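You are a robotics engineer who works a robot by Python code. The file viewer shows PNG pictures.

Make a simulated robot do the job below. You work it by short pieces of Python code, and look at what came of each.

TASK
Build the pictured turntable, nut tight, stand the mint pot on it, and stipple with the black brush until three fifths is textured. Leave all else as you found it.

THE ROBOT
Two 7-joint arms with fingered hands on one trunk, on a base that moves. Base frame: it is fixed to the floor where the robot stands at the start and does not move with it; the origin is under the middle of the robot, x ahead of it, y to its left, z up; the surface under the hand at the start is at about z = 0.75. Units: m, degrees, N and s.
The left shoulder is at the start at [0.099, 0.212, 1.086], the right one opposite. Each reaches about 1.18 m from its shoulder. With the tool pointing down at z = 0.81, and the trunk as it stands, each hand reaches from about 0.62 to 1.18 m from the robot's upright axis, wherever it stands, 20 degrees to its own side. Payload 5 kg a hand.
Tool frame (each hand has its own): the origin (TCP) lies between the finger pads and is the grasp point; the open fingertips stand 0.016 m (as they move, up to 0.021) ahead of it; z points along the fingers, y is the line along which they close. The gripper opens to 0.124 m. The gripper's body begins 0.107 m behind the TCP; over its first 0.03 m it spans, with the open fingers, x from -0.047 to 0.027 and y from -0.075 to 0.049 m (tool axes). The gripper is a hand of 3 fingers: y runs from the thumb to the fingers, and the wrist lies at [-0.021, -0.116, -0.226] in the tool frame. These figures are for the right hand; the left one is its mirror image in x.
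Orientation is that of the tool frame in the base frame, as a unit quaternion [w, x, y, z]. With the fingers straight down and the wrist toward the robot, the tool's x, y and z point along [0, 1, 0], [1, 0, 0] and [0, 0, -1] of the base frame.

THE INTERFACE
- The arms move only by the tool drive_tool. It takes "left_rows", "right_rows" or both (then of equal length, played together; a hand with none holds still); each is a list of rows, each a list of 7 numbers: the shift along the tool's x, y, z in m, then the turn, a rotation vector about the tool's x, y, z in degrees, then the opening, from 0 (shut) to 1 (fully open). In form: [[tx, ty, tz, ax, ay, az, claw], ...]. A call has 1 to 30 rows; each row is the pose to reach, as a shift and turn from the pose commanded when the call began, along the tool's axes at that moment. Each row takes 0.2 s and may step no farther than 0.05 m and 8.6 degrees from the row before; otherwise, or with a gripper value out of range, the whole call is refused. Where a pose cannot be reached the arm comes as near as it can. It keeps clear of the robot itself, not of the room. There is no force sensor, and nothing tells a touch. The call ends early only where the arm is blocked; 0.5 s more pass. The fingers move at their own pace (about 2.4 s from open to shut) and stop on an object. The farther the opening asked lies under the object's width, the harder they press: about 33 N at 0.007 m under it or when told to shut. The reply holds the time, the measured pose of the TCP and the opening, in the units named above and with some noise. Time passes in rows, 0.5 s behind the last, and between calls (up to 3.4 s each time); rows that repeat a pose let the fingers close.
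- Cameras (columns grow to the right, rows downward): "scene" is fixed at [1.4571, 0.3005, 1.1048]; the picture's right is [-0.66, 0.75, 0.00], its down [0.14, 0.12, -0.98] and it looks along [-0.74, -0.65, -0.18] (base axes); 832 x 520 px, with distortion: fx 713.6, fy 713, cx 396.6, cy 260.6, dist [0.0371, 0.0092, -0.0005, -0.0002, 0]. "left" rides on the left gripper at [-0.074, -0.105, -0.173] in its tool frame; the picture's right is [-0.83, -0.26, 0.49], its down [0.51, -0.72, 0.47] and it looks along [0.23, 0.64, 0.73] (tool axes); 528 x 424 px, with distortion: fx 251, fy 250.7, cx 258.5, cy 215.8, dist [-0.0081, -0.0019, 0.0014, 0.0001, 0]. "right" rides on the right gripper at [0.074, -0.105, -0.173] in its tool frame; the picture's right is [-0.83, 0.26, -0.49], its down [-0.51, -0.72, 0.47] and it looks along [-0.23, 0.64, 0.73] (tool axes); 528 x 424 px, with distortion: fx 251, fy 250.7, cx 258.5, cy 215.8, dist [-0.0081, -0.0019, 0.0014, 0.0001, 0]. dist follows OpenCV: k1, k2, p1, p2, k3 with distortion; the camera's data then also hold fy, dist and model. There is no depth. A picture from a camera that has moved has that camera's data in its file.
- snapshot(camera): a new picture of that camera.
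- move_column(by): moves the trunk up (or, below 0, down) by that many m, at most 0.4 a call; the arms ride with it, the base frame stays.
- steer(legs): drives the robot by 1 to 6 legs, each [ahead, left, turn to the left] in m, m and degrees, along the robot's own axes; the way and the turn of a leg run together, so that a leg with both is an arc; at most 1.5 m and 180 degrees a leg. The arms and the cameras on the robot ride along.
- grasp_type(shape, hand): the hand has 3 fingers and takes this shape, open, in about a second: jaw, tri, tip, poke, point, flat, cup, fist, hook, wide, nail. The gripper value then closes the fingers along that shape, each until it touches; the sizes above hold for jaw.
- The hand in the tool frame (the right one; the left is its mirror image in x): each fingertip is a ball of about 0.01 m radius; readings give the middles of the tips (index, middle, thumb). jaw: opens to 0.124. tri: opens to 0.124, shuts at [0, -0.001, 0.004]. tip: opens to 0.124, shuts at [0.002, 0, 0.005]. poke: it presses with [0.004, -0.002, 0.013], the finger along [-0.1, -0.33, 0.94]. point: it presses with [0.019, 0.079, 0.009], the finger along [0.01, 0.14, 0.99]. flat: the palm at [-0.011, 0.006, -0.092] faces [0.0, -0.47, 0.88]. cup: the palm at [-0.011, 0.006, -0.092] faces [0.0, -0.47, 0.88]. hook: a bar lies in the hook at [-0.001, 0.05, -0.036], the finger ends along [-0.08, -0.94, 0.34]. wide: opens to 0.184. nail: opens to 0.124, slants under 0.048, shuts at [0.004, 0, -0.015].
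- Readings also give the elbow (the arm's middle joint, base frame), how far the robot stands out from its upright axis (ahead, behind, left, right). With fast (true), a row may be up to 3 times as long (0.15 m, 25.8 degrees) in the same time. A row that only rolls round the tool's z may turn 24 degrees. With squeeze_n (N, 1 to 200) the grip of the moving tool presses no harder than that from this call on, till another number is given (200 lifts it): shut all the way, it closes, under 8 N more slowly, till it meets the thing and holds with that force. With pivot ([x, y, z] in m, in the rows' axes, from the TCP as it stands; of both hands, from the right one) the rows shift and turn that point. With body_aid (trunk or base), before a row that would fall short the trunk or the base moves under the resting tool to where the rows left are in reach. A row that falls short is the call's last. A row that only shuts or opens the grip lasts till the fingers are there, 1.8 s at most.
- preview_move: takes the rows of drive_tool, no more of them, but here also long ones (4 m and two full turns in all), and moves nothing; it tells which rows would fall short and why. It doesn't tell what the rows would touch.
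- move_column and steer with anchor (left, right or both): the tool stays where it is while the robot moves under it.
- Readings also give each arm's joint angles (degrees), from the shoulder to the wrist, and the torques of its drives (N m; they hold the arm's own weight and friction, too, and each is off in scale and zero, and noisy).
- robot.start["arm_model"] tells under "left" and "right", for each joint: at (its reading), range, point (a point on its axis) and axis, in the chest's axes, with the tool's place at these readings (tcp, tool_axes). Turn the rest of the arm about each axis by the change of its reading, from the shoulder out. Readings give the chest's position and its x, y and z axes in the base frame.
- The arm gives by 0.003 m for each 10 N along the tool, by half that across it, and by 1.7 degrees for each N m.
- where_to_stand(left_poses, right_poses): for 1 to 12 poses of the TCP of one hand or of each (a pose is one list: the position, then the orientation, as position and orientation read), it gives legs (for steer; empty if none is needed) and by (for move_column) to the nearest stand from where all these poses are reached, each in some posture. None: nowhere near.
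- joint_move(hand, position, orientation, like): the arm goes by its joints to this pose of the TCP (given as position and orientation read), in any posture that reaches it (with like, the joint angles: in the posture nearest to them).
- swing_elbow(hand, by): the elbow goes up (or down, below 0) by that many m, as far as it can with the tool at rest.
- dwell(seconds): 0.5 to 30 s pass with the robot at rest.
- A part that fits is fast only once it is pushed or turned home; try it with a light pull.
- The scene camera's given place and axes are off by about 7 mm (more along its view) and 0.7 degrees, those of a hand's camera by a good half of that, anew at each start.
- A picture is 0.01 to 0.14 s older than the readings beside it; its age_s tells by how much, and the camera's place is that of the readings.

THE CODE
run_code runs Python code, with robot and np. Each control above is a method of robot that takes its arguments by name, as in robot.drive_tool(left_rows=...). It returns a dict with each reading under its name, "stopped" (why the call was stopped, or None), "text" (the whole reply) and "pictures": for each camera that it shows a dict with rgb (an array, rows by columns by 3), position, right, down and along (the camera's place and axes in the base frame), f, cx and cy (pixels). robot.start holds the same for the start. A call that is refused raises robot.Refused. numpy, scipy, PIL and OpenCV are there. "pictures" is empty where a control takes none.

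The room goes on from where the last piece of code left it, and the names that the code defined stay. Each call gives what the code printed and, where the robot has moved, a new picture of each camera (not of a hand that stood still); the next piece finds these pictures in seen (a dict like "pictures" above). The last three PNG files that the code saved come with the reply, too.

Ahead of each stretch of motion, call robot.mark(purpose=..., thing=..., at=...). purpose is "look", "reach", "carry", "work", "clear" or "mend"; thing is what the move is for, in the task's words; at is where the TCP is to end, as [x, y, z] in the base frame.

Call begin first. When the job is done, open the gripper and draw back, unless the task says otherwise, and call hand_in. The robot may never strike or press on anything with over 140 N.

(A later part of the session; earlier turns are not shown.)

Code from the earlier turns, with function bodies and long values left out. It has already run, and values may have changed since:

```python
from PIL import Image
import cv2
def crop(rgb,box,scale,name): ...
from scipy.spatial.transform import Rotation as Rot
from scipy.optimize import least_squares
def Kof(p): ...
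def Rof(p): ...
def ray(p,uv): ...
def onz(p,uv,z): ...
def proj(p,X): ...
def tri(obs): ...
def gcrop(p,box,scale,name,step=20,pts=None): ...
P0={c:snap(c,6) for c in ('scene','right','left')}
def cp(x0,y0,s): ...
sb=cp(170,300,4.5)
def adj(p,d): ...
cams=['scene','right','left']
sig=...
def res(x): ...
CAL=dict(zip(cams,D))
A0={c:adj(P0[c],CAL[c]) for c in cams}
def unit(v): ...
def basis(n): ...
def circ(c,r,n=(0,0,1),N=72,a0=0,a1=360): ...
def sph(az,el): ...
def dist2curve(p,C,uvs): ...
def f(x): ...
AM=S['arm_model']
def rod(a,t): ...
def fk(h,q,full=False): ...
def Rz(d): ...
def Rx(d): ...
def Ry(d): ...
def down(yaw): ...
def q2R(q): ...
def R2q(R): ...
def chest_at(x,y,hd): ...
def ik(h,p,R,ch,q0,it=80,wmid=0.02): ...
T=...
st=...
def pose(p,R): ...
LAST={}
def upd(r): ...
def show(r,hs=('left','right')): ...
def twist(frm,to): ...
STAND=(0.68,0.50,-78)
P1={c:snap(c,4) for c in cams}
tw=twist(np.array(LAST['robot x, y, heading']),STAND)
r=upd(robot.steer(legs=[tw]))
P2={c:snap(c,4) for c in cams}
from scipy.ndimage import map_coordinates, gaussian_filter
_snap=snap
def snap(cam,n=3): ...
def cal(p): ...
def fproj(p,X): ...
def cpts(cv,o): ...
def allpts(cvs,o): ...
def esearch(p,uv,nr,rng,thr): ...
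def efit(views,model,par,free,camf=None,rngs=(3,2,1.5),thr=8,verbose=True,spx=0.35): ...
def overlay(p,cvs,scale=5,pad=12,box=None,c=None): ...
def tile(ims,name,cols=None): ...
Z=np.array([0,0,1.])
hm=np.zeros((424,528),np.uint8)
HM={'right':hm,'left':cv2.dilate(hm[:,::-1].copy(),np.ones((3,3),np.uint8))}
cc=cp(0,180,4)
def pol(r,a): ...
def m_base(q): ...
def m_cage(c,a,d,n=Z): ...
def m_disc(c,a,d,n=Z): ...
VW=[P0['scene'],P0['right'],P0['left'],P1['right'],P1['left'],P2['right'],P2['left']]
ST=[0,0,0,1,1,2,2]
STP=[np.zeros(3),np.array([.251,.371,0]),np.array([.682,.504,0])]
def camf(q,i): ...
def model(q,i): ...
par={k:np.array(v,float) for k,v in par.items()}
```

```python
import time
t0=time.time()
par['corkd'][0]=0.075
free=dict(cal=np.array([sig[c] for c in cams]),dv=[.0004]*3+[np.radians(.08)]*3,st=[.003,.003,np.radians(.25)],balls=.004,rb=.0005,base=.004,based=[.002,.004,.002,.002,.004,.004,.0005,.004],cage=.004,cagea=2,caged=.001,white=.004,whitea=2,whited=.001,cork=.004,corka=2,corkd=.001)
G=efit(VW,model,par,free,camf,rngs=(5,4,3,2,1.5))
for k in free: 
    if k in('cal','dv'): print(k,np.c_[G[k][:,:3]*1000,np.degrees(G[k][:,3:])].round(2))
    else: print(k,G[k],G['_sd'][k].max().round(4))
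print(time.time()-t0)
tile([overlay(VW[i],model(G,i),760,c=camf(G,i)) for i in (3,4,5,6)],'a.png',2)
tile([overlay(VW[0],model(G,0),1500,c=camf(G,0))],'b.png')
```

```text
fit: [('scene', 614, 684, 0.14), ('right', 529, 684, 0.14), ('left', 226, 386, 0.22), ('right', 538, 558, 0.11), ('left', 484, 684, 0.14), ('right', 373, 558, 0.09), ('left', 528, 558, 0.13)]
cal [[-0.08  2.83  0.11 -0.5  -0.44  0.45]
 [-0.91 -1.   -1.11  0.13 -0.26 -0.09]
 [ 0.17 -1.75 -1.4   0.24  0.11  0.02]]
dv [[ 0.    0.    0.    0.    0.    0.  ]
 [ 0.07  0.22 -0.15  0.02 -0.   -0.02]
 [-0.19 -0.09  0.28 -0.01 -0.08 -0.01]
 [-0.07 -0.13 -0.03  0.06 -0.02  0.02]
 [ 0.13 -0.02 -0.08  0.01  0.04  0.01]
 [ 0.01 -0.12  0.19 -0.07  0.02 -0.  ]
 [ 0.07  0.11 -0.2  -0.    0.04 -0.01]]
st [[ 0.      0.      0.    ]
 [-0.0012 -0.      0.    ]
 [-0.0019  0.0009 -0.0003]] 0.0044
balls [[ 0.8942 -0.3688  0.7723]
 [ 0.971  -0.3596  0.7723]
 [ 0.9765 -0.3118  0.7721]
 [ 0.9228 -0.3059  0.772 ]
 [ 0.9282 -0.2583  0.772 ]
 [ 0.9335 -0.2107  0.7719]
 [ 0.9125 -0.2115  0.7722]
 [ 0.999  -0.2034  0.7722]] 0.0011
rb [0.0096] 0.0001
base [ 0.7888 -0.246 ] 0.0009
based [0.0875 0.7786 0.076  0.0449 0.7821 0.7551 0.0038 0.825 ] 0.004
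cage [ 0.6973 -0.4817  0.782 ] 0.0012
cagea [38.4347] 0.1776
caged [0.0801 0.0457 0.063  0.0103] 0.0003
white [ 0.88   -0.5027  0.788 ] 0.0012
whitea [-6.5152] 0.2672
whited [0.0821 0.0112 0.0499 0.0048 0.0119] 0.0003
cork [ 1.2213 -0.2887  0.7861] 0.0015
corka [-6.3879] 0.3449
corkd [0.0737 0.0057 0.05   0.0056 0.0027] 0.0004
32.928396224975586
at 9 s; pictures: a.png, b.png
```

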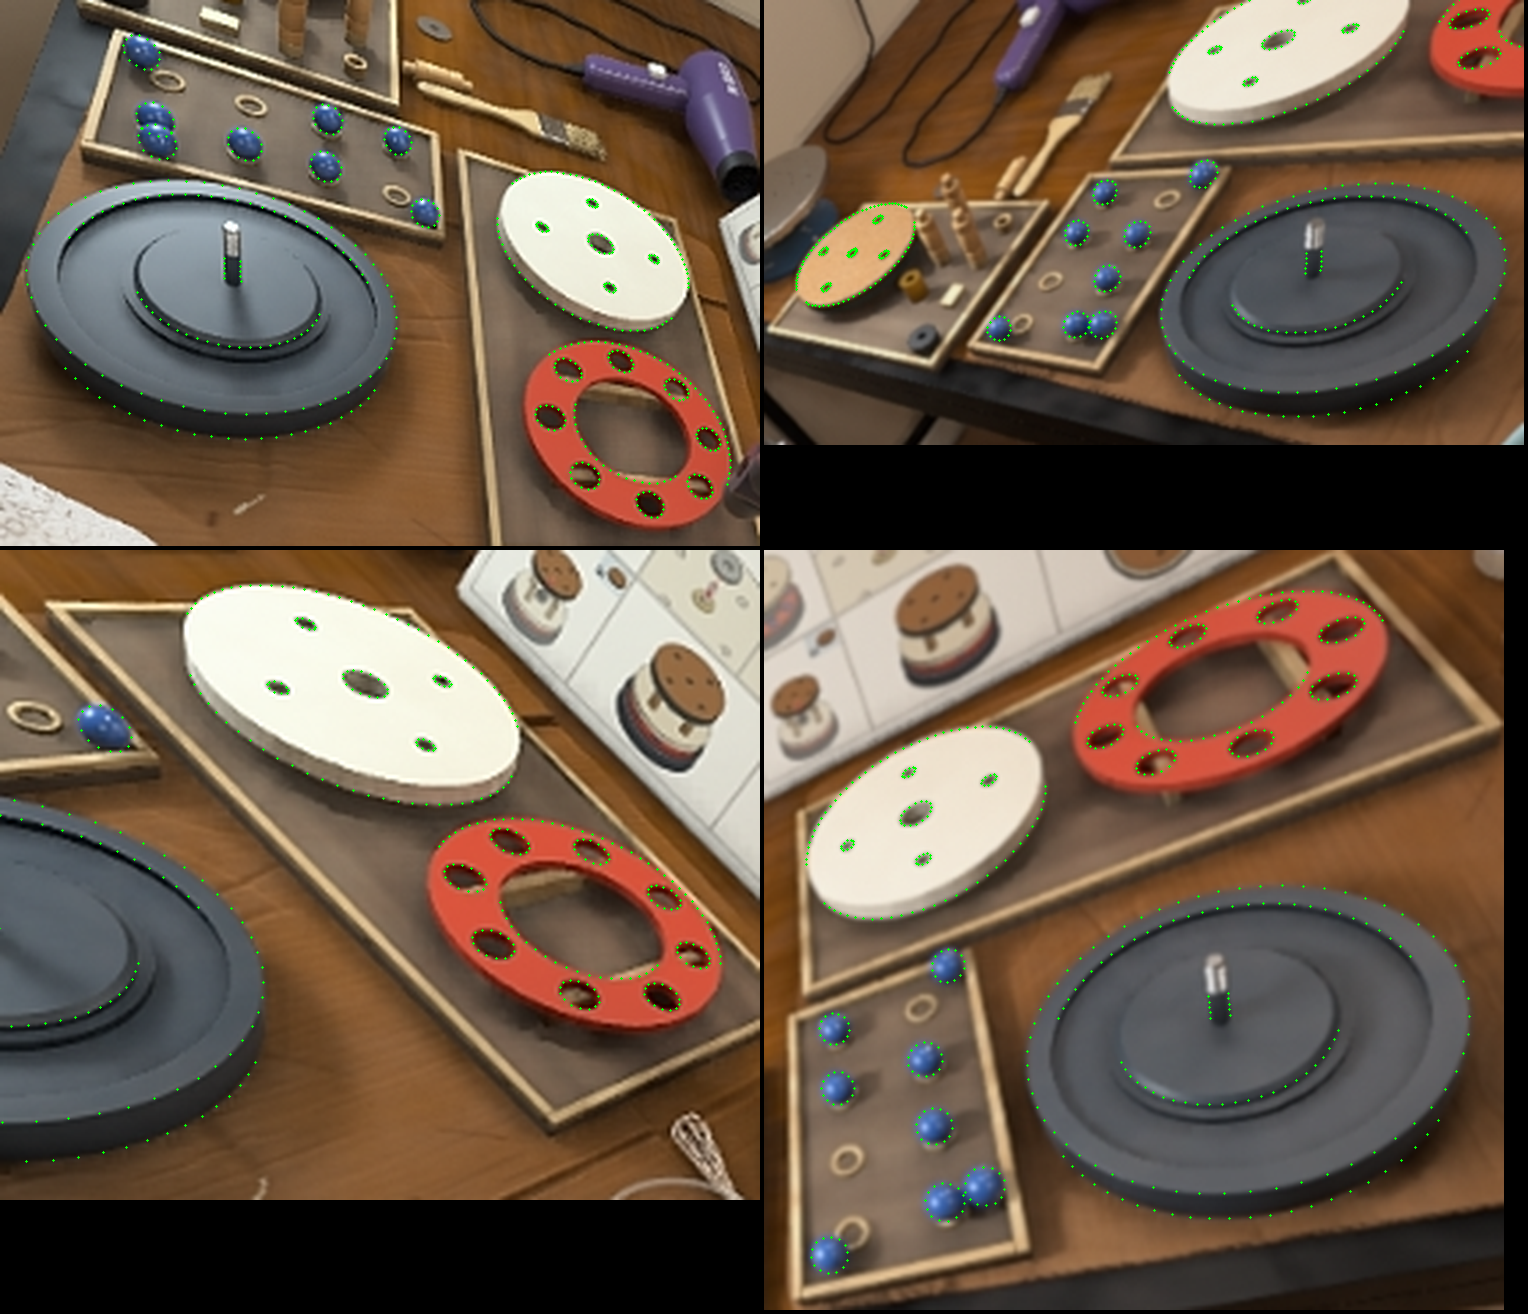

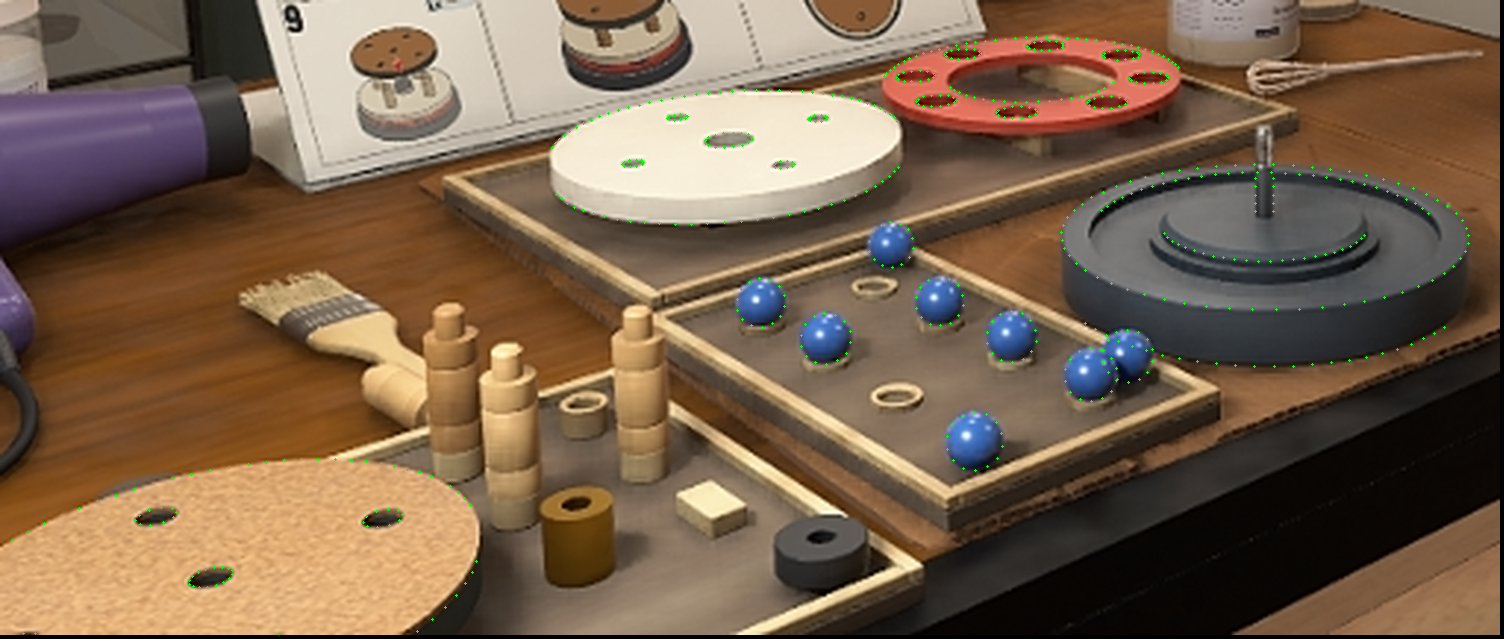

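```python
CAL=dict(zip(cams,G['cal']))
def cur(h): return np.array(LAST[h+'_position']),q2R(LAST[h+'_orientation'])
def chest(): return np.array(LAST['chest position']),np.array(LAST['chest axes']).T
def ik_el(h,p,R,elz,q0,ch=None,it=120):
    cpn,cR=ch or chest(); pl=cR.T@(np.array(p)-cpn); Rl=cR.T@R; rg=AM[h]['rg']
    def f(q):
        pp,RR,pts,axs=fk(h,q,True); return np.r_[pl-pp,0.3*Rot.from_matrix(Rl@RR.T).as_rotvec(),0.03*((cR@pts[3]+cpn)[2]-elz)]
    s=least_squares(f,np.clip(q0,rg[:,0]+3.1,rg[:,1]-3.1),bounds=(rg[:,0]+3,rg[:,1]-3),max_nfev=60); q=s.x
    pts=fk(h,q,True)[2]@cR.T+cpn
    return q,np.linalg.norm(s.fun[:6]),np.min(np.minimum(q-rg[:,0],rg[:,1]-q)),pts
def segdist(a,b,c,d):
    t=np.linspace(0,1,40)[:,None]; return np.linalg.norm((a+t*(b-a))[:,None]-(c+t*(d-c))[None],axis=-1).min()
CS=cal(P0['scene'])['position']; BC=np.array([0.7888,-0.246,0.80])
QH=np.array([36,110,-5,110,88,-38,45.])
HD=-77.5
for k,p,yaw in [('hover',(1.02,-0.24,0.90),HD),('hover',(1.02,-0.24,0.90),HD-20),('ball',T['ball'],HD),('base',T['base'],HD),('base',T['base'],HD-60),('cork',T['cork'],HD),('washer',T['washer'],HD)]:
    for elz in (0.95,1.15,1.3,1.4):
        q,e,m,pts=ik_el('left',p,down(yaw),elz,QH)
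        print(k,yaw,q.round(0),round(e,4),round(m),pts[3].round(2),'clear',round(min(segdist(CS,BC,pts[1],pts[3]),segdist(CS,BC,pts[3],pts[5])),3))
```

```text
hover -77.5 [-63. 131. 106. 110.  56. -82.  59.] 0.0 3 [1.31 0.2  1.04] clear 0.011
hover -77.5 [-42. 131.  80. 110.  63. -69.  67.] 0.0 16 [1.31 0.2  1.15] clear 0.103
hover -77.5 [-16. 140.  45. 110.  72. -49.  77.] 0.0 7 [1.26 0.2  1.3 ] clear 0.229
hover -77.5 [-12. 144.  39. 110.  74. -44.  79.] 0.0001 3 [1.24 0.2  1.33] clear 0.229
hover -97.5 [-63. 129. 107. 108.  66. -70.  37.] 0.0 3 [1.32 0.22 1.05] clear 0.016
hover -97.5 [-41. 128.  79. 108.  73. -57.  43.] 0.0 19 [1.33 0.22 1.15] clear 0.098
hover -97.5 [-15. 138.  42. 108.  83. -35.  49.] 0.0 9 [1.27 0.22 1.3 ] clear 0.227
hover -97.5 [-10. 144.  33. 108.  87. -28.  50.] 0.0 3 [1.24 0.21 1.34] clear 0.228
ball -77.5 [-63. 140.  91. 107.  47. -75.  73.] 0.0 3 [1.27 0.14 1.03] clear 0.011
ball -77.5 [-43. 143.  65. 107.  54. -61.  85.] 0.0 4 [1.25 0.12 1.15] clear 0.133
ball -77.5 [-41. 144.  63. 107.  54. -60.  86.] 0.0003 3 [1.25 0.12 1.16] clear 0.133
ball -77.5 [-41. 144.  63. 107.  54. -60.  86.] 0.0005 3 [1.25 0.12 1.16] clear 0.133
base -77.5 [-61. 144.  90. 115.  45. -75.  83.] 0.06 3 [1.24 0.11 1.03] clear 0.032
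base -77.5 [-61. 144.  90. 115.  46. -75.  84.] 0.06 3 [1.24 0.11 1.04] clear 0.033
base -77.5 [-61. 144.  90. 115.  46. -75.  84.] 0.06 3 [1.24 0.11 1.04] clear 0.034
base -77.5 [-61. 144.  90. 115.  46. -75.  84.] 0.06 3 [1.24 0.11 1.04] clear 0.035
base -137.5 [-60. 144.  90. 103.  78. -49.  10.] 0.017 3 [1.24 0.11 1.04] clear 0.039
base -137.5 [-60. 144.  90. 103.  78. -49.  10.] 0.017 3 [1.24 0.11 1.05] clear 0.042
base -137.5 [-59. 144.  89. 103.  79. -49.  10.] 0.017 3 [1.24 0.11 1.05] clear 0.044
base -137.5 [-59. 144.  89. 103.  79. -48.  10.] 0.0171 3 [1.24 0.11 1.05] clear 0.046
cork -77.5 [-63. 124.  93.  90.  61. -56.  42.] 0.0 3 [1.34 0.25 1.04] clear 0.005
cork -77.5 [-39. 127.  58.  90.  70. -42.  51.] 0.0 20 [1.33 0.23 1.15] clear 0.089
cork -77.5 [-20. 144.  21.  90.  82. -19.  62.] 0.0 3 [1.25 0.18 1.28] clear 0.18
cork -77.5 [-20. 144.  21.  90.  82. -19.  62.] 0.0001 3 [1.25 0.18 1.28] clear 0.18
washer -77.5 [-63. 142.  95.  65.  64. -54.  34.] 0.0 3 [1.26 0.13 1.03] clear 0.019
washer -77.5 [-47. 144.  64.  65.  81. -41.  40.] 0.0001 3 [1.25 0.11 1.12] clear 0.108
washer -77.5 [-47. 144.  64.  66.  81. -41.  40.] 0.0005 3 [1.25 0.11 1.12] clear 0.109
washer -77.5 [-47. 144.  64.  66.  81. -41.  40.] 0.0007 3 [1.25 0.11 1.12] clear 0.109
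at 9 s; pictures: none, as the robot has not moved
```

```python
CMD={h:cur(h) for h in('left','right')}; CL={'left':1.0,'right':1.0}
def slerp(Ra,Rb,t): return Ra@Rot.from_rotvec(t*Rot.from_matrix(Ra.T@Rb).as_rotvec()).as_matrix()
def ang(Ra,Rb): return np.degrees(np.linalg.norm(Rot.from_matrix(Ra.T@Rb).as_rotvec()))
def plan(h,wps,v=0.04,w=7.0,blend=0.4,v0=0.3,v1=0.2,acc=0.3,start=None):
    """wps: (p,R,claw) with None = keep; returns absolute poses, one per row"""
    W=[start or (CMD[h][0],CMD[h][1],CL[h])]
    for a in wps:
        a=list(a)+[None]*(3-len(a)); W.append(tuple(W[-1][i] if a[i] is None else (np.array(a[i],float) if i<2 else a[i]) for i in range(3)))
    mix=lambda a,b,t:(a[0]+(b[0]-a[0])*t,slerp(a[1],b[1],t),a[2]+(b[2]-a[2])*t)
    dist=lambda a,b:max(np.linalg.norm(a[0]-b[0])/v,ang(a[1],b[1])/w,abs(a[2]-b[2])/0.09,1e-9)
    Dn=[W[0]]
    for i in range(1,len(W)):
        if i<len(W)-1 and blend>0:
            la,lb=dist(W[i-1],W[i]),dist(W[i],W[i+1]); L=blend*min(la,lb); A=mix(W[i],W[i-1],L/la); B=mix(W[i],W[i+1],L/lb)
            Dn.append(A); Dn+=[mix(mix(A,W[i],t),mix(W[i],B,t),t) for t in np.linspace(0,1,9)[1:]]
        else: Dn.append(W[i])
    s=np.r_[0,np.cumsum([dist(a,b) for a,b in zip(Dn[:-1],Dn[1:])])]; L=s[-1]
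    n=1
    while True:
        sp=np.minimum(1,np.minimum(v0+acc*np.arange(n),v1+acc*np.arange(n)[::-1]))
        if sp.sum()>=L-1e-9: break
        n+=1
    out=[]
    for x in np.cumsum(sp)*L/sp.sum():
        i=min(len(s)-2,max(0,np.searchsorted(s,x)-1)); out.append(mix(Dn[i],Dn[i+1],min(1,(x-s[i])/(s[i+1]-s[i]))))
    return out
def torows(h,poses):
    p0,R0=CMD[h]; return [[float(x) for x in np.r_[R0.T@(p-p0),np.degrees(Rot.from_matrix(R0.T@R).as_rotvec()),np.clip(c,0,1)]] for p,R,c in poses]
LOG=[]
def drive(left=None,right=None,quiet=False,**kw):
    P={h:list(p) for h,p in(('left',left),('right',right)) if p}; n=max(len(p) for p in P.values())
    for h in P: P[h]+=[P[h][-1]]*(n-len(P[h]))
    i=0
    while i<n:
        j=min(n,i+30)
        while j>i+1 and any(ang(CMD[h][1],P[h][j-1][1])>170 for h in P): j-=1
        r=upd(robot.drive_tool(**{h+'_rows':torows(h,P[h][i:j]) for h in P},**kw))
        for h in P: CMD[h]=P[h][j-1][:2]; CL[h]=float(np.clip(P[h][j-1][2],0,1))
        LOG.append((r['t'],{h:(CMD[h],cur(h)) for h in P})); i=j
        if r['stopped']: print('STOPPED',r['text']); break
    if not quiet:
        for h in P: st(h)
    return r
def st(h):
    p,R=cur(h); print(f"t={LAST['t']} {h} at",p,'err mm',((p-CMD[h][0])*1000).round(1),'deg',np.degrees(Rot.from_matrix(R@CMD[h][1].T).as_rotvec()).round(1),'w',LAST[h+'_width'],'q',np.round(LAST[h+'_joint angles']),'el',np.round(LAST[h+'_elbow'],2))
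def prev(h,poses):
    k=max(1,int(np.ceil(len(poses)/28))); ps=poses[::-1][::k][::-1]
    print(robot.preview_move(**{h+'_rows':torows(h,ps)})['text'])
def shape(h,s):
    r=upd(robot.grasp_type(shape=s,hand=h)); CL[h]=1.0; print(h,s,r[h+'_width'],r[h+'_fingertips'])
def mark(purpose,thing,at): robot.mark(purpose=purpose,thing=thing,at=[float(a) for a in at])
YT=-96.5
CG=G['cage'].copy()
pl=plan('right',[((0.60,-0.37,0.965),down(YT+6)),((CG[0],CG[1],0.85),down(YT),0.95)])
prev('right',pl); print(len(pl))
mark('reach','red cage',[CG[0],CG[1],0.79])
shape('right','wide')
r=drive(right=pl); print(r['right_fingertips'])
```

```text
every row is in reach
right fingertips at the last pose, as now bent (base frame): [[0.699, -0.552, 0.846], [0.674, -0.55, 0.845], [0.706, -0.409, 0.847]]
14
right wide 0.182 [[0.0097, 0.1013, -0.0178], [-0.0159, 0.0997, -0.0164], [-0.0002, -0.1023, -0.0191]]
t=13.0 right at [ 0.6985 -0.4814  0.8494] err mm [ 1.2  0.3 -0.6] deg [0.1 0.2 0.1] w 0.1766 q [-41. 147.  68.  80.  67. -63.  74.] el [ 0.36 -0.09  1.16]
[[0.0086, 0.0968, -0.015], [-0.0168, 0.0962, -0.0143], [-0.0003, -0.0981, -0.0155]]
at 13 s; pictures: scene, right
```

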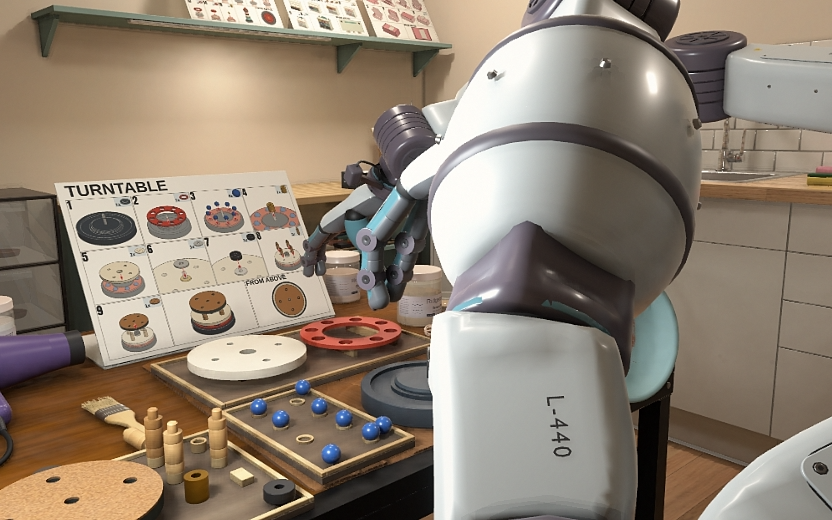

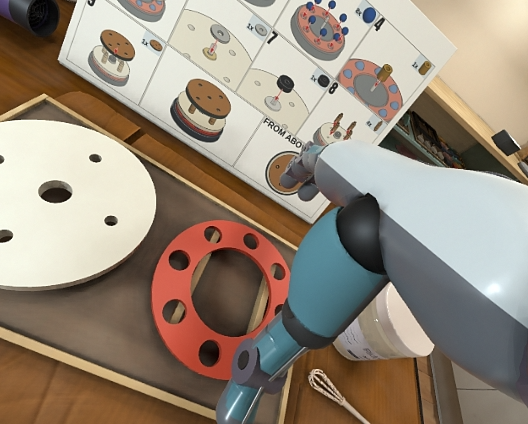

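```python
P3={'right':snap('right')}
BS=np.r_[G['base'],0]
for yw in (YT,YT+20,YT+40,YT-20):
    pl=plan('right',[((CG[0],CG[1],0.772),down(YT)),((CG[0],CG[1],0.85),down(YT)),((BS[0],BS[1],0.85),down(yw)),((BS[0],BS[1],0.78),down(yw))],blend=0)
    print(yw); prev('right',pl)
for p in [(CG[0],CG[1],0.85),(BS[0],BS[1],0.78),(0.88,-0.5,0.78),(0.93,-0.26,0.78)]:
    for elz in (0.9,1.0,1.1,1.2):
        q,e,m,pts=ik_el('right',p,down(YT),elz,np.array([112,30,-80,100,44,-80,60.])); print(np.round(p,2),q.round(0),round(e,4),round(m),pts[3].round(2))
gcrop(P3['right'],(50,0,460,220),3.6,'a.png',step=0)
```

```text
-96.5
every row is in reach
right fingertips at the last pose, as now bent (base frame): [[0.786, -0.342, 0.794], [0.762, -0.34, 0.793], [0.8, -0.148, 0.795]]
-76.5
every row is in reach
right fingertips at the last pose, as now bent (base frame): [[0.819, -0.337, 0.794], [0.796, -0.343, 0.793], [0.766, -0.15, 0.795]]
-56.5
every row is in reach
right fingertips at the last pose, as now bent (base frame): [[0.849, -0.321, 0.794], [0.829, -0.335, 0.793], [0.735, -0.163, 0.795]]
-116.5
right hand would fall short: row 11, 12, 13, 14, 15 (row 11: joint 2 at its end (1 is at the shoulder); short by 0.02 m and 2.0 degrees; another posture of the arm reaches the last pose; with body_aid the robot looks for a place from which the rows are in reach)
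right fingertips at the last pose, as now bent (base frame): [[0.753, -0.335, 0.794], [0.731, -0.325, 0.793], [0.833, -0.157, 0.795]]
[ 0.7  -0.48  0.85] [ 98.  25. -42.  80.  26. -92.  47.] 0.0 23 [ 0.41 -0.07  0.9 ]
[ 0.7  -0.48  0.85] [112.  34. -69.  80.  44. -82.  60.] 0.0 33 [ 0.35 -0.09  1.  ]
[ 0.7  -0.48  0.85] [128.  35. -95.  80.  58. -71.  70.] 0.0 42 [ 0.34 -0.09  1.1 ]
[ 0.7  -0.48  0.85] [ 144.   31. -122.   80.   72.  -58.   77.] 0.0 25 [ 0.37 -0.08  1.2 ]
[ 0.79 -0.25  0.78] [  98.   32.  -66.  112.   32. -103.   81.] 0.0 12 [ 0.36 -0.05  0.9 ]
[ 0.79 -0.25  0.78] [113.  35. -85. 112.  43. -94.  93.] 0.0 21 [ 0.34 -0.08  1.  ]
[ 0.79 -0.25  0.78] [ 129.   34. -104.  112.   51.  -84.  102.] 0.0 31 [ 0.35 -0.09  1.1 ]
[ 0.79 -0.25  0.78] [ 144.   29. -122.  112.   58.  -72.  111.] 0.0 25 [ 0.38 -0.09  1.2 ]
[ 0.88 -0.5   0.78] [100.   5. -44.  58.  14. -84.  50.] 0.0 28 [ 0.58 -0.07  0.9 ]
[ 0.88 -0.5   0.78] [115.  13. -78.  58.  42. -75.  66.] 0.0 36 [ 0.53 -0.11  1.  ]
[ 0.88 -0.5   0.78] [ 129.   12. -108.   58.   65.  -63.   76.] 0.0 35 [ 0.53 -0.11  1.1 ]
[ 0.88 -0.5   0.78] [ 143.    2. -144.   58.   96.  -45.   80.] 0.0 3 [ 0.6  -0.09  1.2 ]
[ 0.93 -0.26  0.78] [ 101.   15.  -69.   97.   29. -104.   82.] 0.0 11 [ 0.5  -0.08  0.9 ]
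[ 0.93 -0.26  0.78] [115.  18. -86.  97.  43. -95.  94.] 0.0 20 [ 0.48 -0.11  1.  ]
[ 0.93 -0.26  0.78] [ 129.   17. -103.   97.   54.  -85.  104.] 0.0 30 [ 0.49 -0.12  1.1 ]
[ 0.93 -0.26  0.78] [ 142.   12. -120.   97.   65.  -72.  111.] 0.0 27 [ 0.53 -0.1   1.2 ]
at 13 s; pictures: scene, a.png
```

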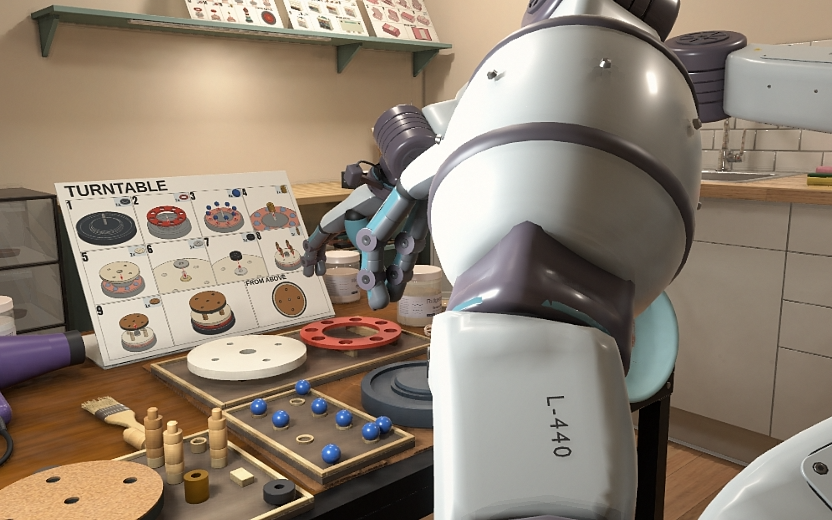

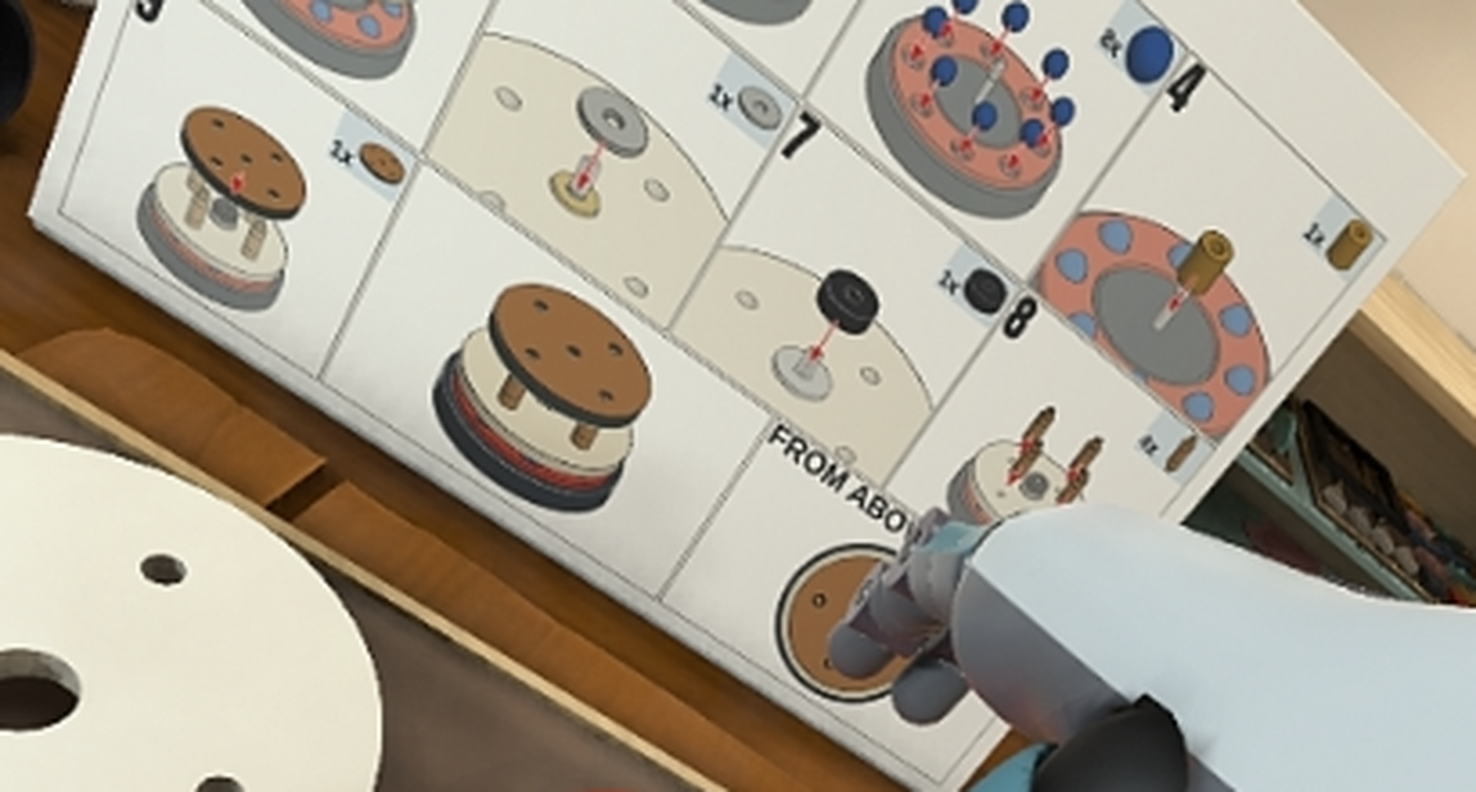

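```python
hw=np.zeros((424,528),np.uint8)
cv2.fillPoly(hw,[np.array([(276,180),(300,140),(380,142),(528,180),(528,424),(430,345),(385,287),(335,345),(300,352),(265,392),(250,424),(213,424),(235,345),(280,310),(295,245),(325,205),(295,205)])],1)
P3['right']['mask']=hw
VW=VW[:7]+[P3['right']]; ST=[1,3,3,2,2,0,0,0]; ST[0]=0
STP=[np.zeros(3),np.zeros(3),np.array([.251,.371,0]),np.zeros(3)]
par={k:G[k].copy() for k in free}; par['dv']=np.vstack([G['dv'],np.zeros(6)]); par['st']=np.zeros((4,3))
par['corkd']=np.array([0.074,0.0055,0.05,0.0055,0.012])
def model(q,i):
    cv=[]
    if i<7: cv=[('s',b,q['rb'][0],14) for b in q['balls']]+m_base(q)
    if i!=2: cv+=m_cage(q['cage'],q['cagea'][0],q['caged'])+m_disc(q['white'],q['whitea'][0],q['whited'])
    if i in(0,1,2,4): cv+=m_disc(q['cork'],q['corka'][0],q['corkd'])
    return cv
par['dv']*=0
free['st']=[.0015,.0015,np.radians(.08)]
G=efit(VW,model,par,free,camf,rngs=(4,3,2,1.5))
for k in free: 
    if k in('cal','dv'): print(k,np.c_[G[k][:,:3]*1000,np.degrees(G[k][:,3:])].round(2))
    else: print(k,G[k],G['_sd'][k].max().round(4))
tile([overlay(VW[i],model(G,i),1100,c=camf(G,i)) for i in (7,)],'a.png',2)
```

```text
fit: [('scene', 615, 684, 0.14), ('right', 520, 684, 0.11), ('left', 216, 386, 0.21), ('right', 539, 558, 0.12), ('left', 469, 684, 0.14), ('right', 372, 558, 0.09), ('left', 527, 558, 0.15), ('right', 215, 298, 0.16)]
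cal [[-1.24  3.24  2.31 -0.47 -0.4   0.44]
 [-0.77  0.01 -0.82  0.07 -0.24 -0.03]
 [ 1.65 -2.39 -1.16  0.3   0.16  0.08]]
dv [[ 0.    0.    0.    0.    0.    0.  ]
 [ 0.15  0.15 -0.21  0.02  0.01 -0.02]
 [-0.19 -0.06  0.3   0.01 -0.1   0.02]
 [-0.02 -0.18 -0.08  0.07  0.    0.03]
 [ 0.1  -0.04 -0.08 -0.    0.04  0.01]
 [ 0.08 -0.11  0.18 -0.06  0.05  0.  ]
 [ 0.12  0.09 -0.22 -0.    0.05 -0.02]
 [-0.21  0.16  0.11 -0.03 -0.06 -0.  ]]
st [[ 0.      0.      0.    ]
 [ 0.      0.      0.    ]
 [ 0.0004 -0.0002  0.0003]
 [ 0.0011  0.0006 -0.    ]] 0.0015
balls [[ 0.894  -0.3694  0.7725]
 [ 0.9707 -0.3604  0.7725]
 [ 0.9762 -0.3126  0.7723]
 [ 0.9226 -0.3066  0.7722]
 [ 0.9281 -0.2592  0.7722]
 [ 0.9333 -0.2117  0.7722]
 [ 0.9124 -0.2125  0.7724]
 [ 0.9987 -0.2045  0.7723]] 0.001
rb [0.0096] 0.0001
base [ 0.789  -0.2467] 0.0008
based [0.0873 0.7788 0.0758 0.0448 0.7823 0.7553 0.0038 0.825 ] 0.004
cage [ 0.6974 -0.4819  0.7823] 0.001
cagea [38.3741] 0.1156
caged [0.0799 0.0457 0.0629 0.0104] 0.0002
white [ 0.8796 -0.5031  0.7882] 0.001
whitea [-6.5469] 0.1814
whited [0.0819 0.0114 0.0498 0.005  0.0119] 0.0002
cork [ 1.2204 -0.2899  0.7859] 0.0011
corka [-6.4603] 0.3094
corkd [0.0741 0.0058 0.0499 0.0057 0.0129] 0.0005
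at 13 s; pictures: a.png
```

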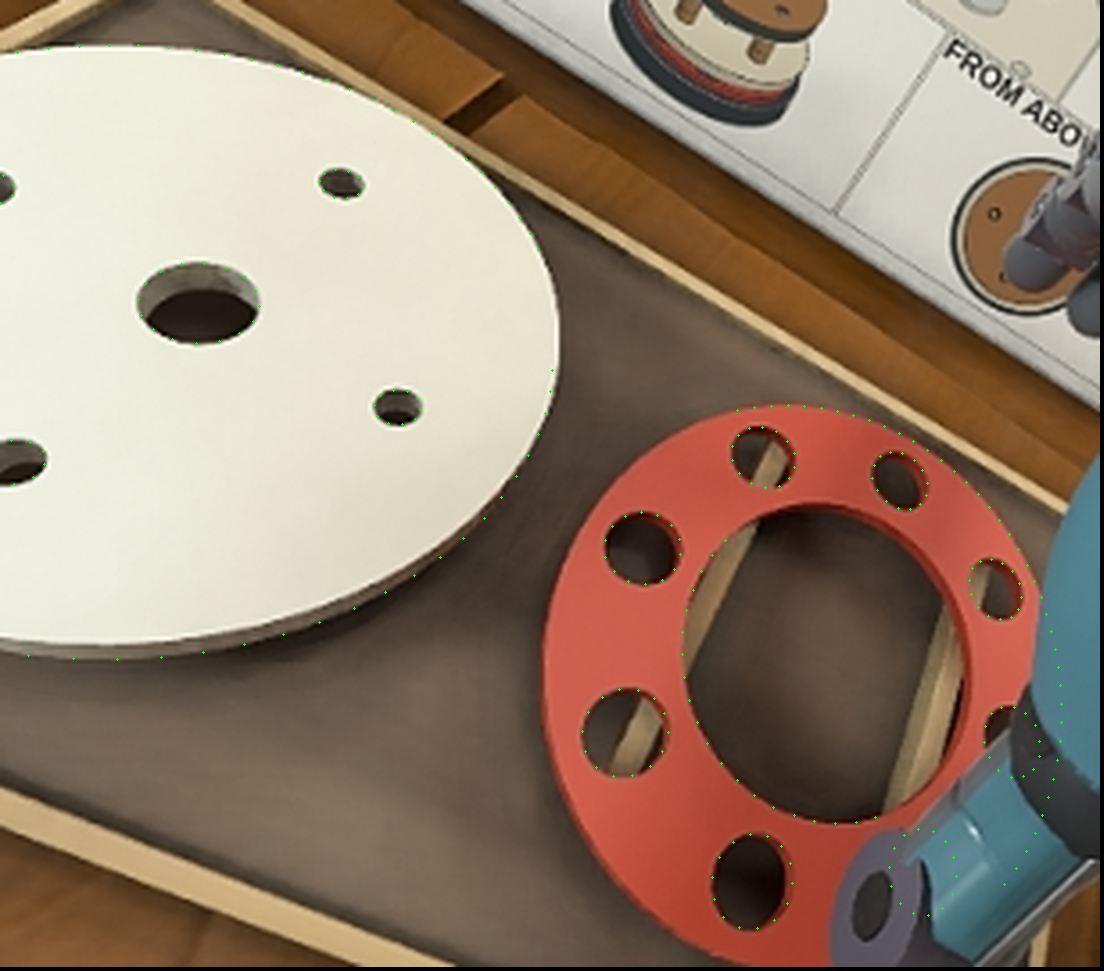

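```python
CAL=dict(zip(cams,G['cal']))
CG=G['cage'].copy(); BS=np.r_[G['base'],0]
R=down(YT)
tgt=np.array([CG[0],CG[1],0.7705])+R[:,0]*0.002-np.array([0.0008,0.0002,-0.0004])
r=drive(right=plan('right',[(tgt,R,0.91)],v=0.02)); print(r['right_fingertips'])
p,Rm=cur('right'); print(np.array(r['right_fingertips'])@Rm.T+p)
```

```text
t=14.9 right at [ 0.6994 -0.4822  0.7699] err mm [ 0.9  0.1 -1. ] deg [0.1 0.2 0.1] w 0.1677 q [-49. 147.  71.  78.  60. -62.  77.] el [ 0.36 -0.1   1.1 ]
[[0.0089, 0.0925, -0.0107], [-0.0163, 0.0948, -0.01], [0.0001, -0.0949, -0.0113]]
[[ 0.6979 -0.5751  0.7804]
 [ 0.6726 -0.5746  0.7798]
 [ 0.7102 -0.3879  0.7814]]
at 15 s; pictures: scene, right
```

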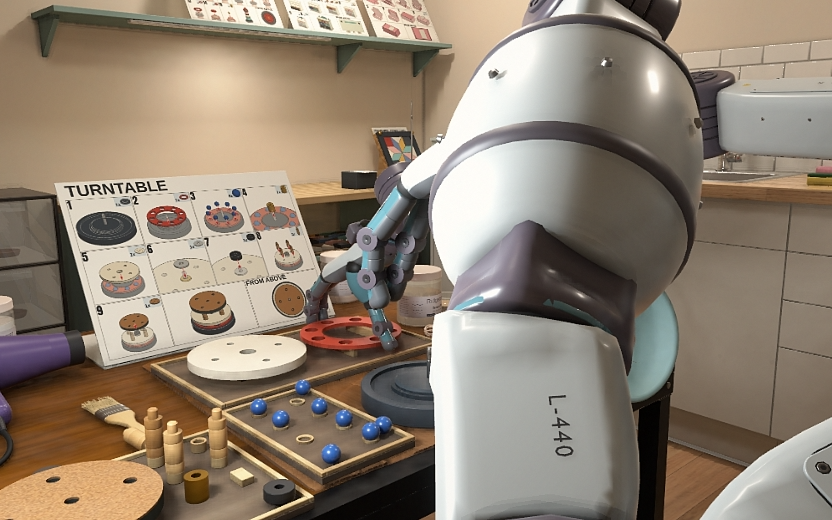

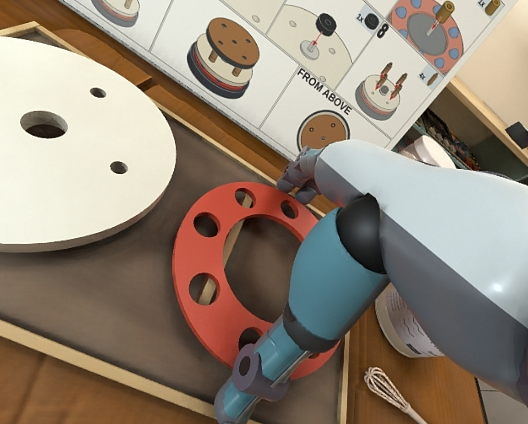

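```python
p,R=CMD['right']; p2=p+Z*0.0032
r=drive(right=[(p2,R,0.89),(p2,R,0.86),(p2,R,0.78),(p2,R,0.78)],squeeze_n=14); print(r['right_fingertips'])
p,Rm=cur('right'); print(np.array(r['right_fingertips'])@Rm.T+p)
def hands(): return [snap('right'),snap('left')]
V=hands()
tile([overlay(V[0],m_cage(CG,38.4,G['caged']),800),overlay(V[1],m_cage(CG,38.4,G['caged']),700,pad=25)],'a.png')
```

```text
t=16.6 right at [ 0.6988 -0.4815  0.7747] err mm [0.3 0.8 0.6] deg [0.1 0.1 0.1] w 0.1611 q [-49. 147.  71.  78.  60. -62.  76.] el [ 0.35 -0.1   1.11]
[[0.0095, 0.0856, -0.0073], [-0.0164, 0.0846, -0.0042], [0.0005, -0.0908, -0.0088]]
[[ 0.6987 -0.5676  0.7818]
 [ 0.673  -0.5637  0.7788]
 [ 0.7095 -0.3913  0.7837]]
at 17 s; pictures: scene, right, a.png
```

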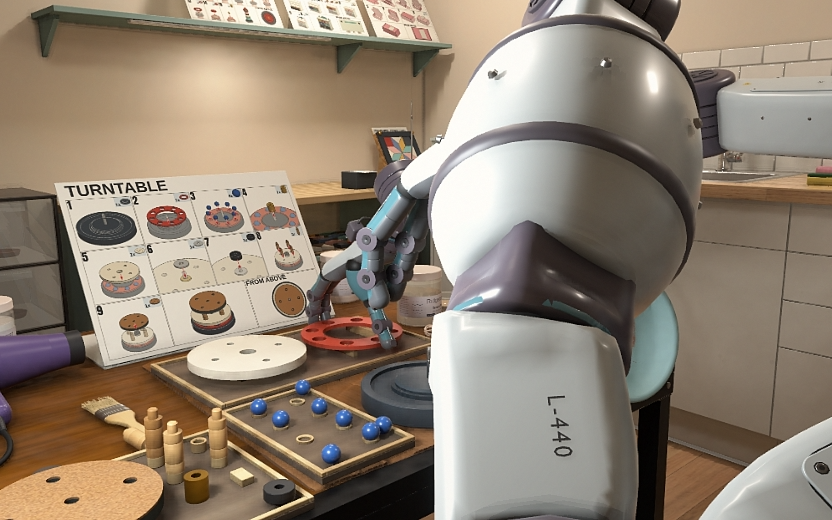

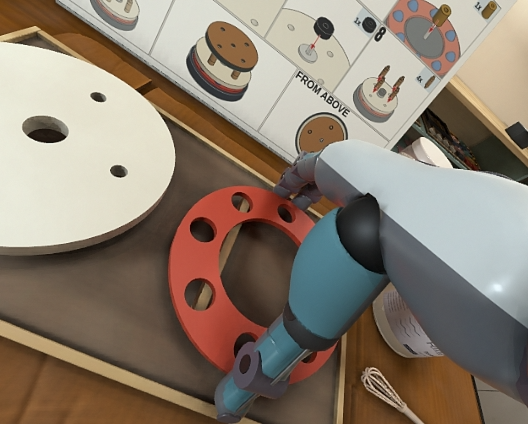

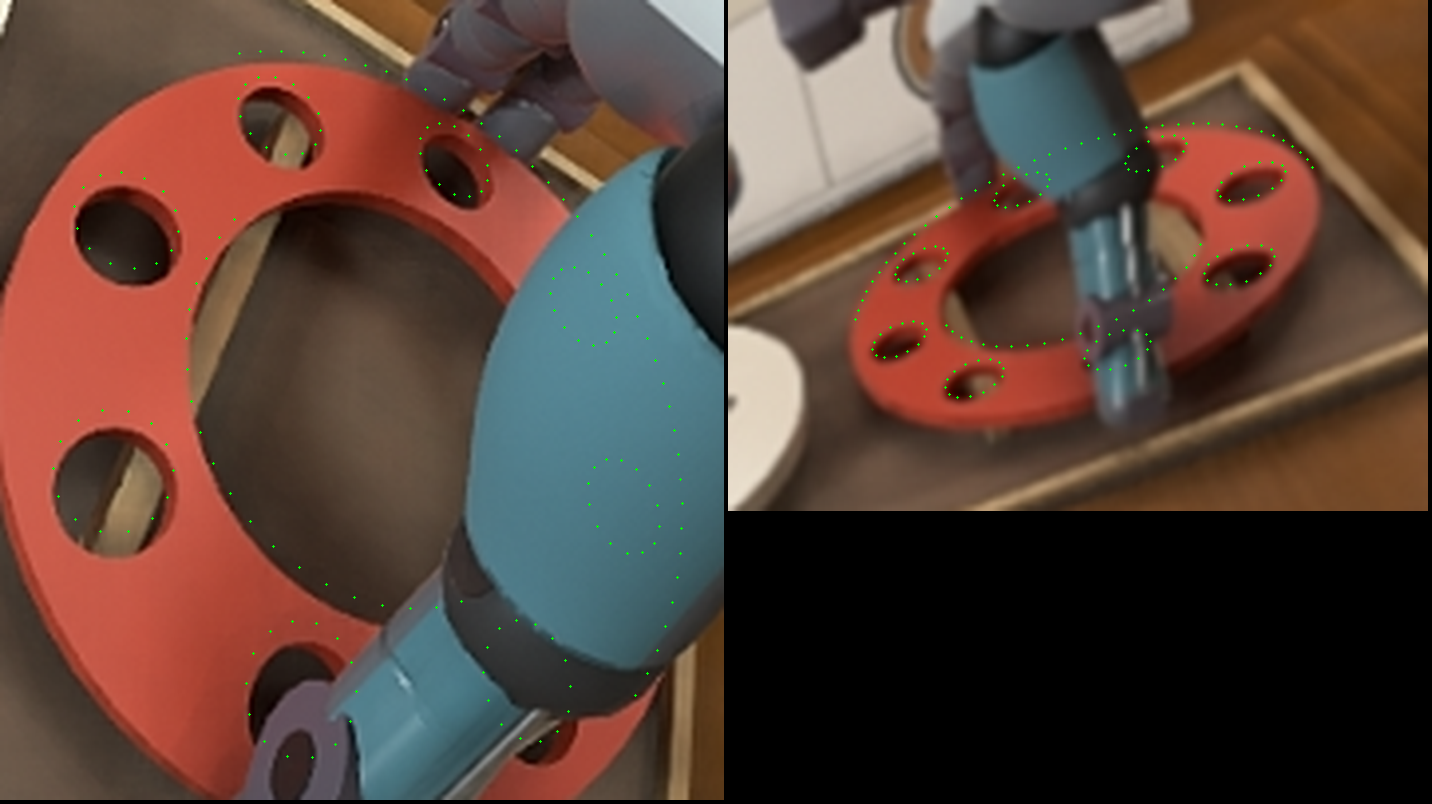

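```python
def tilt(t): return unit([t[0],t[1],1.])
def fit_cage(V,c0,a0,rngs=(6,4,2,1.5),sc=.004):
    q=efit(V,lambda q,i:m_cage(q['c'],q['a'][0],G['caged'],tilt(q['t'])),dict(c=c0,a=[a0],t=[0,0]),dict(c=sc,a=3,t=.03),rngs=rngs)
    print('cage',q['c'],q['a'],'tilt deg',np.degrees(q['t']),q['_sd']['c']); return q
mark('carry','red cage',[BS[0],BS[1],0.78])
p,R=CMD['right']
r=drive(right=plan('right',[(p+Z*0.025,R)],v=0.012)); print(r['right_fingertips'])
V=hands(); V[0]['mask']=hw
q=fit_cage(V,CG+[0,0.003,0.025],38.4)
tile([overlay(v,m_cage(q['c'],q['a'][0],G['caged'],tilt(q['t'])),750,pad=20) for v in V],'a.png')
```

```text
t=18.2 right at [ 0.6986 -0.4815  0.7986] err mm [ 0.1  0.8 -0.5] deg [0.  0.2 0.1] w 0.1527 q [-47. 146.  71.  79.  61. -63.  76.] el [ 0.35 -0.09  1.12]
[[0.0089, 0.0858, -0.0059], [-0.0162, 0.0869, -0.0027], [0.0009, -0.0896, -0.007]]
fit: [('right', 92, 172, 0.31), ('left', 135, 172, 0.36)]
cage [ 0.697  -0.4819  0.8042] [38.388] tilt deg [-0.6508  0.3624] [0.0001 0.0002 0.0003]
at 18 s; pictures: scene, right, a.png
```

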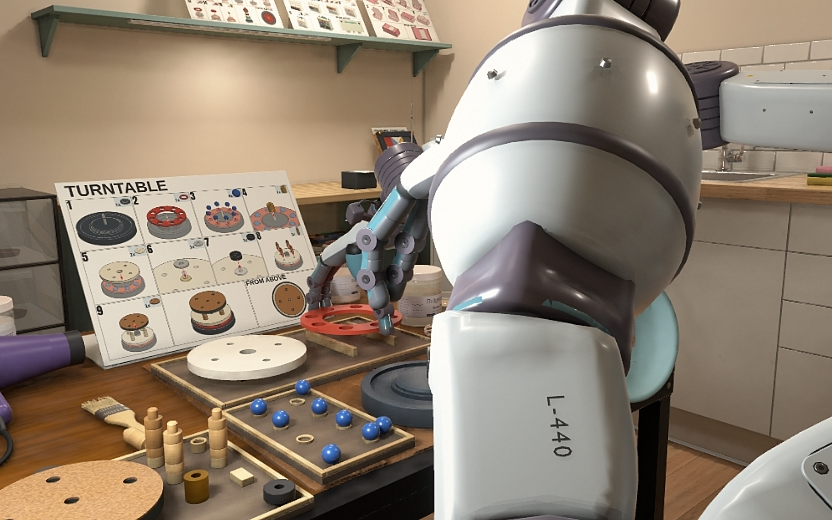

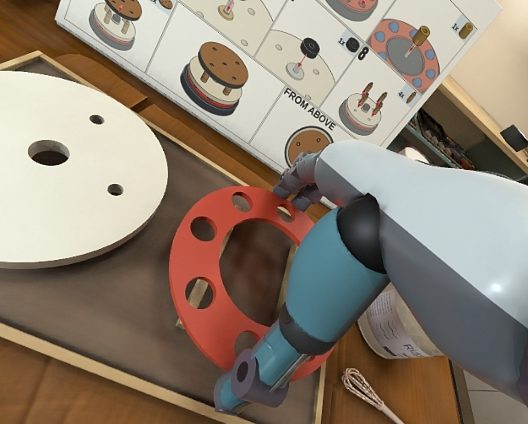

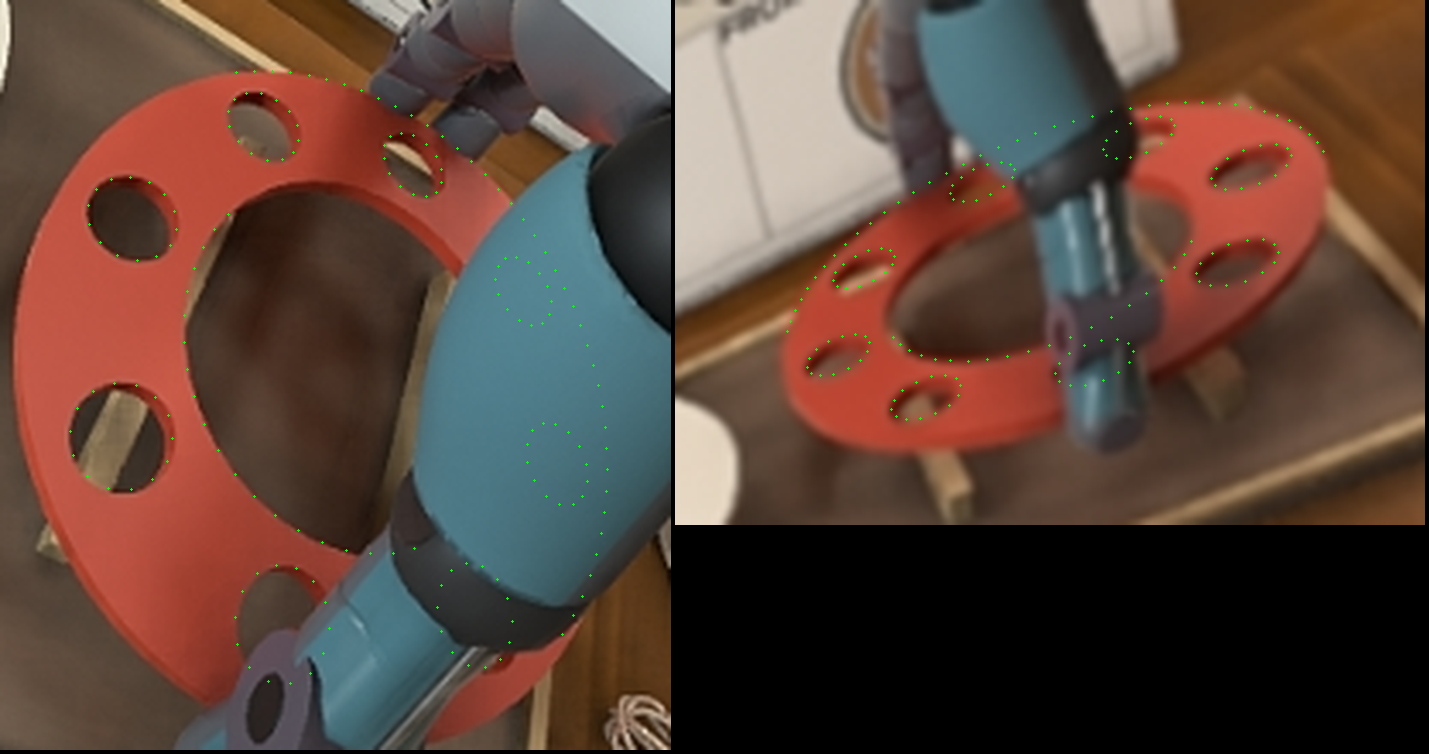

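```python
p,R=CMD['right']; off=R.T@(q['c']-p)
R2=down(YT+20)
def tcp_for(c,R,off): return np.array(c)-R@off
r=drive(right=plan('right',[(tcp_for((CG[0]+0.01,CG[1]+0.03,0.856),R,off),R),(tcp_for((BS[0],BS[1],0.856),R2,off),R2),(tcp_for((BS[0],BS[1],0.802),R2,off),R2)],v=0.03,blend=0.3)); print(r['right_fingertips'])
V=hands(); V[0]['mask']=hw
q=fit_cage(V,np.array([BS[0],BS[1],0.802]),58.4)
def m_base2(c):
    c=np.r_[c[:2],0]; d=G['based']; return [('c',c+Z*d[1],Z,d[0],(-80,80),40),('c',c+Z*d[5],Z,d[0],(-60,60),24),('l',c+Z*0.790,c+Z*0.808,d[6],8)]
b=efit(V,lambda q,i:m_base2(q['c']),dict(c=BS[:2]),dict(c=.002)); print('base',b['c'])
tile([overlay(v,m_cage(q['c'],q['a'][0],G['caged'],tilt(q['t']))+m_base2(b['c']),750,pad=20) for v in V],'a.png')
```

```text
t=21.4 right at [ 0.7919 -0.2438  0.7966] err mm [ 1.3  2.7 -0.3] deg [ 0.1  0.  -0.3] w 0.1527 q [-44. 142.  70. 114.  53. -68.  87.] el [ 0.32 -0.08  1.14]
[[0.0079, 0.0853, -0.0055], [-0.0164, 0.0852, -0.0014], [0.0009, -0.0896, -0.007]]
fit: [('right', 88, 172, 0.21), ('left', 137, 172, 0.2)]
cage [ 0.7894 -0.2446  0.8034] [58.1534] tilt deg [-1.0742 -0.7729] [0.0001 0.0003 0.0004]
fit: [('right', 62, 80, 0.27), ('left', 71, 80, 0.32)]
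base [ 0.7898 -0.2465]
at 21 s; pictures: scene, right, a.png
```

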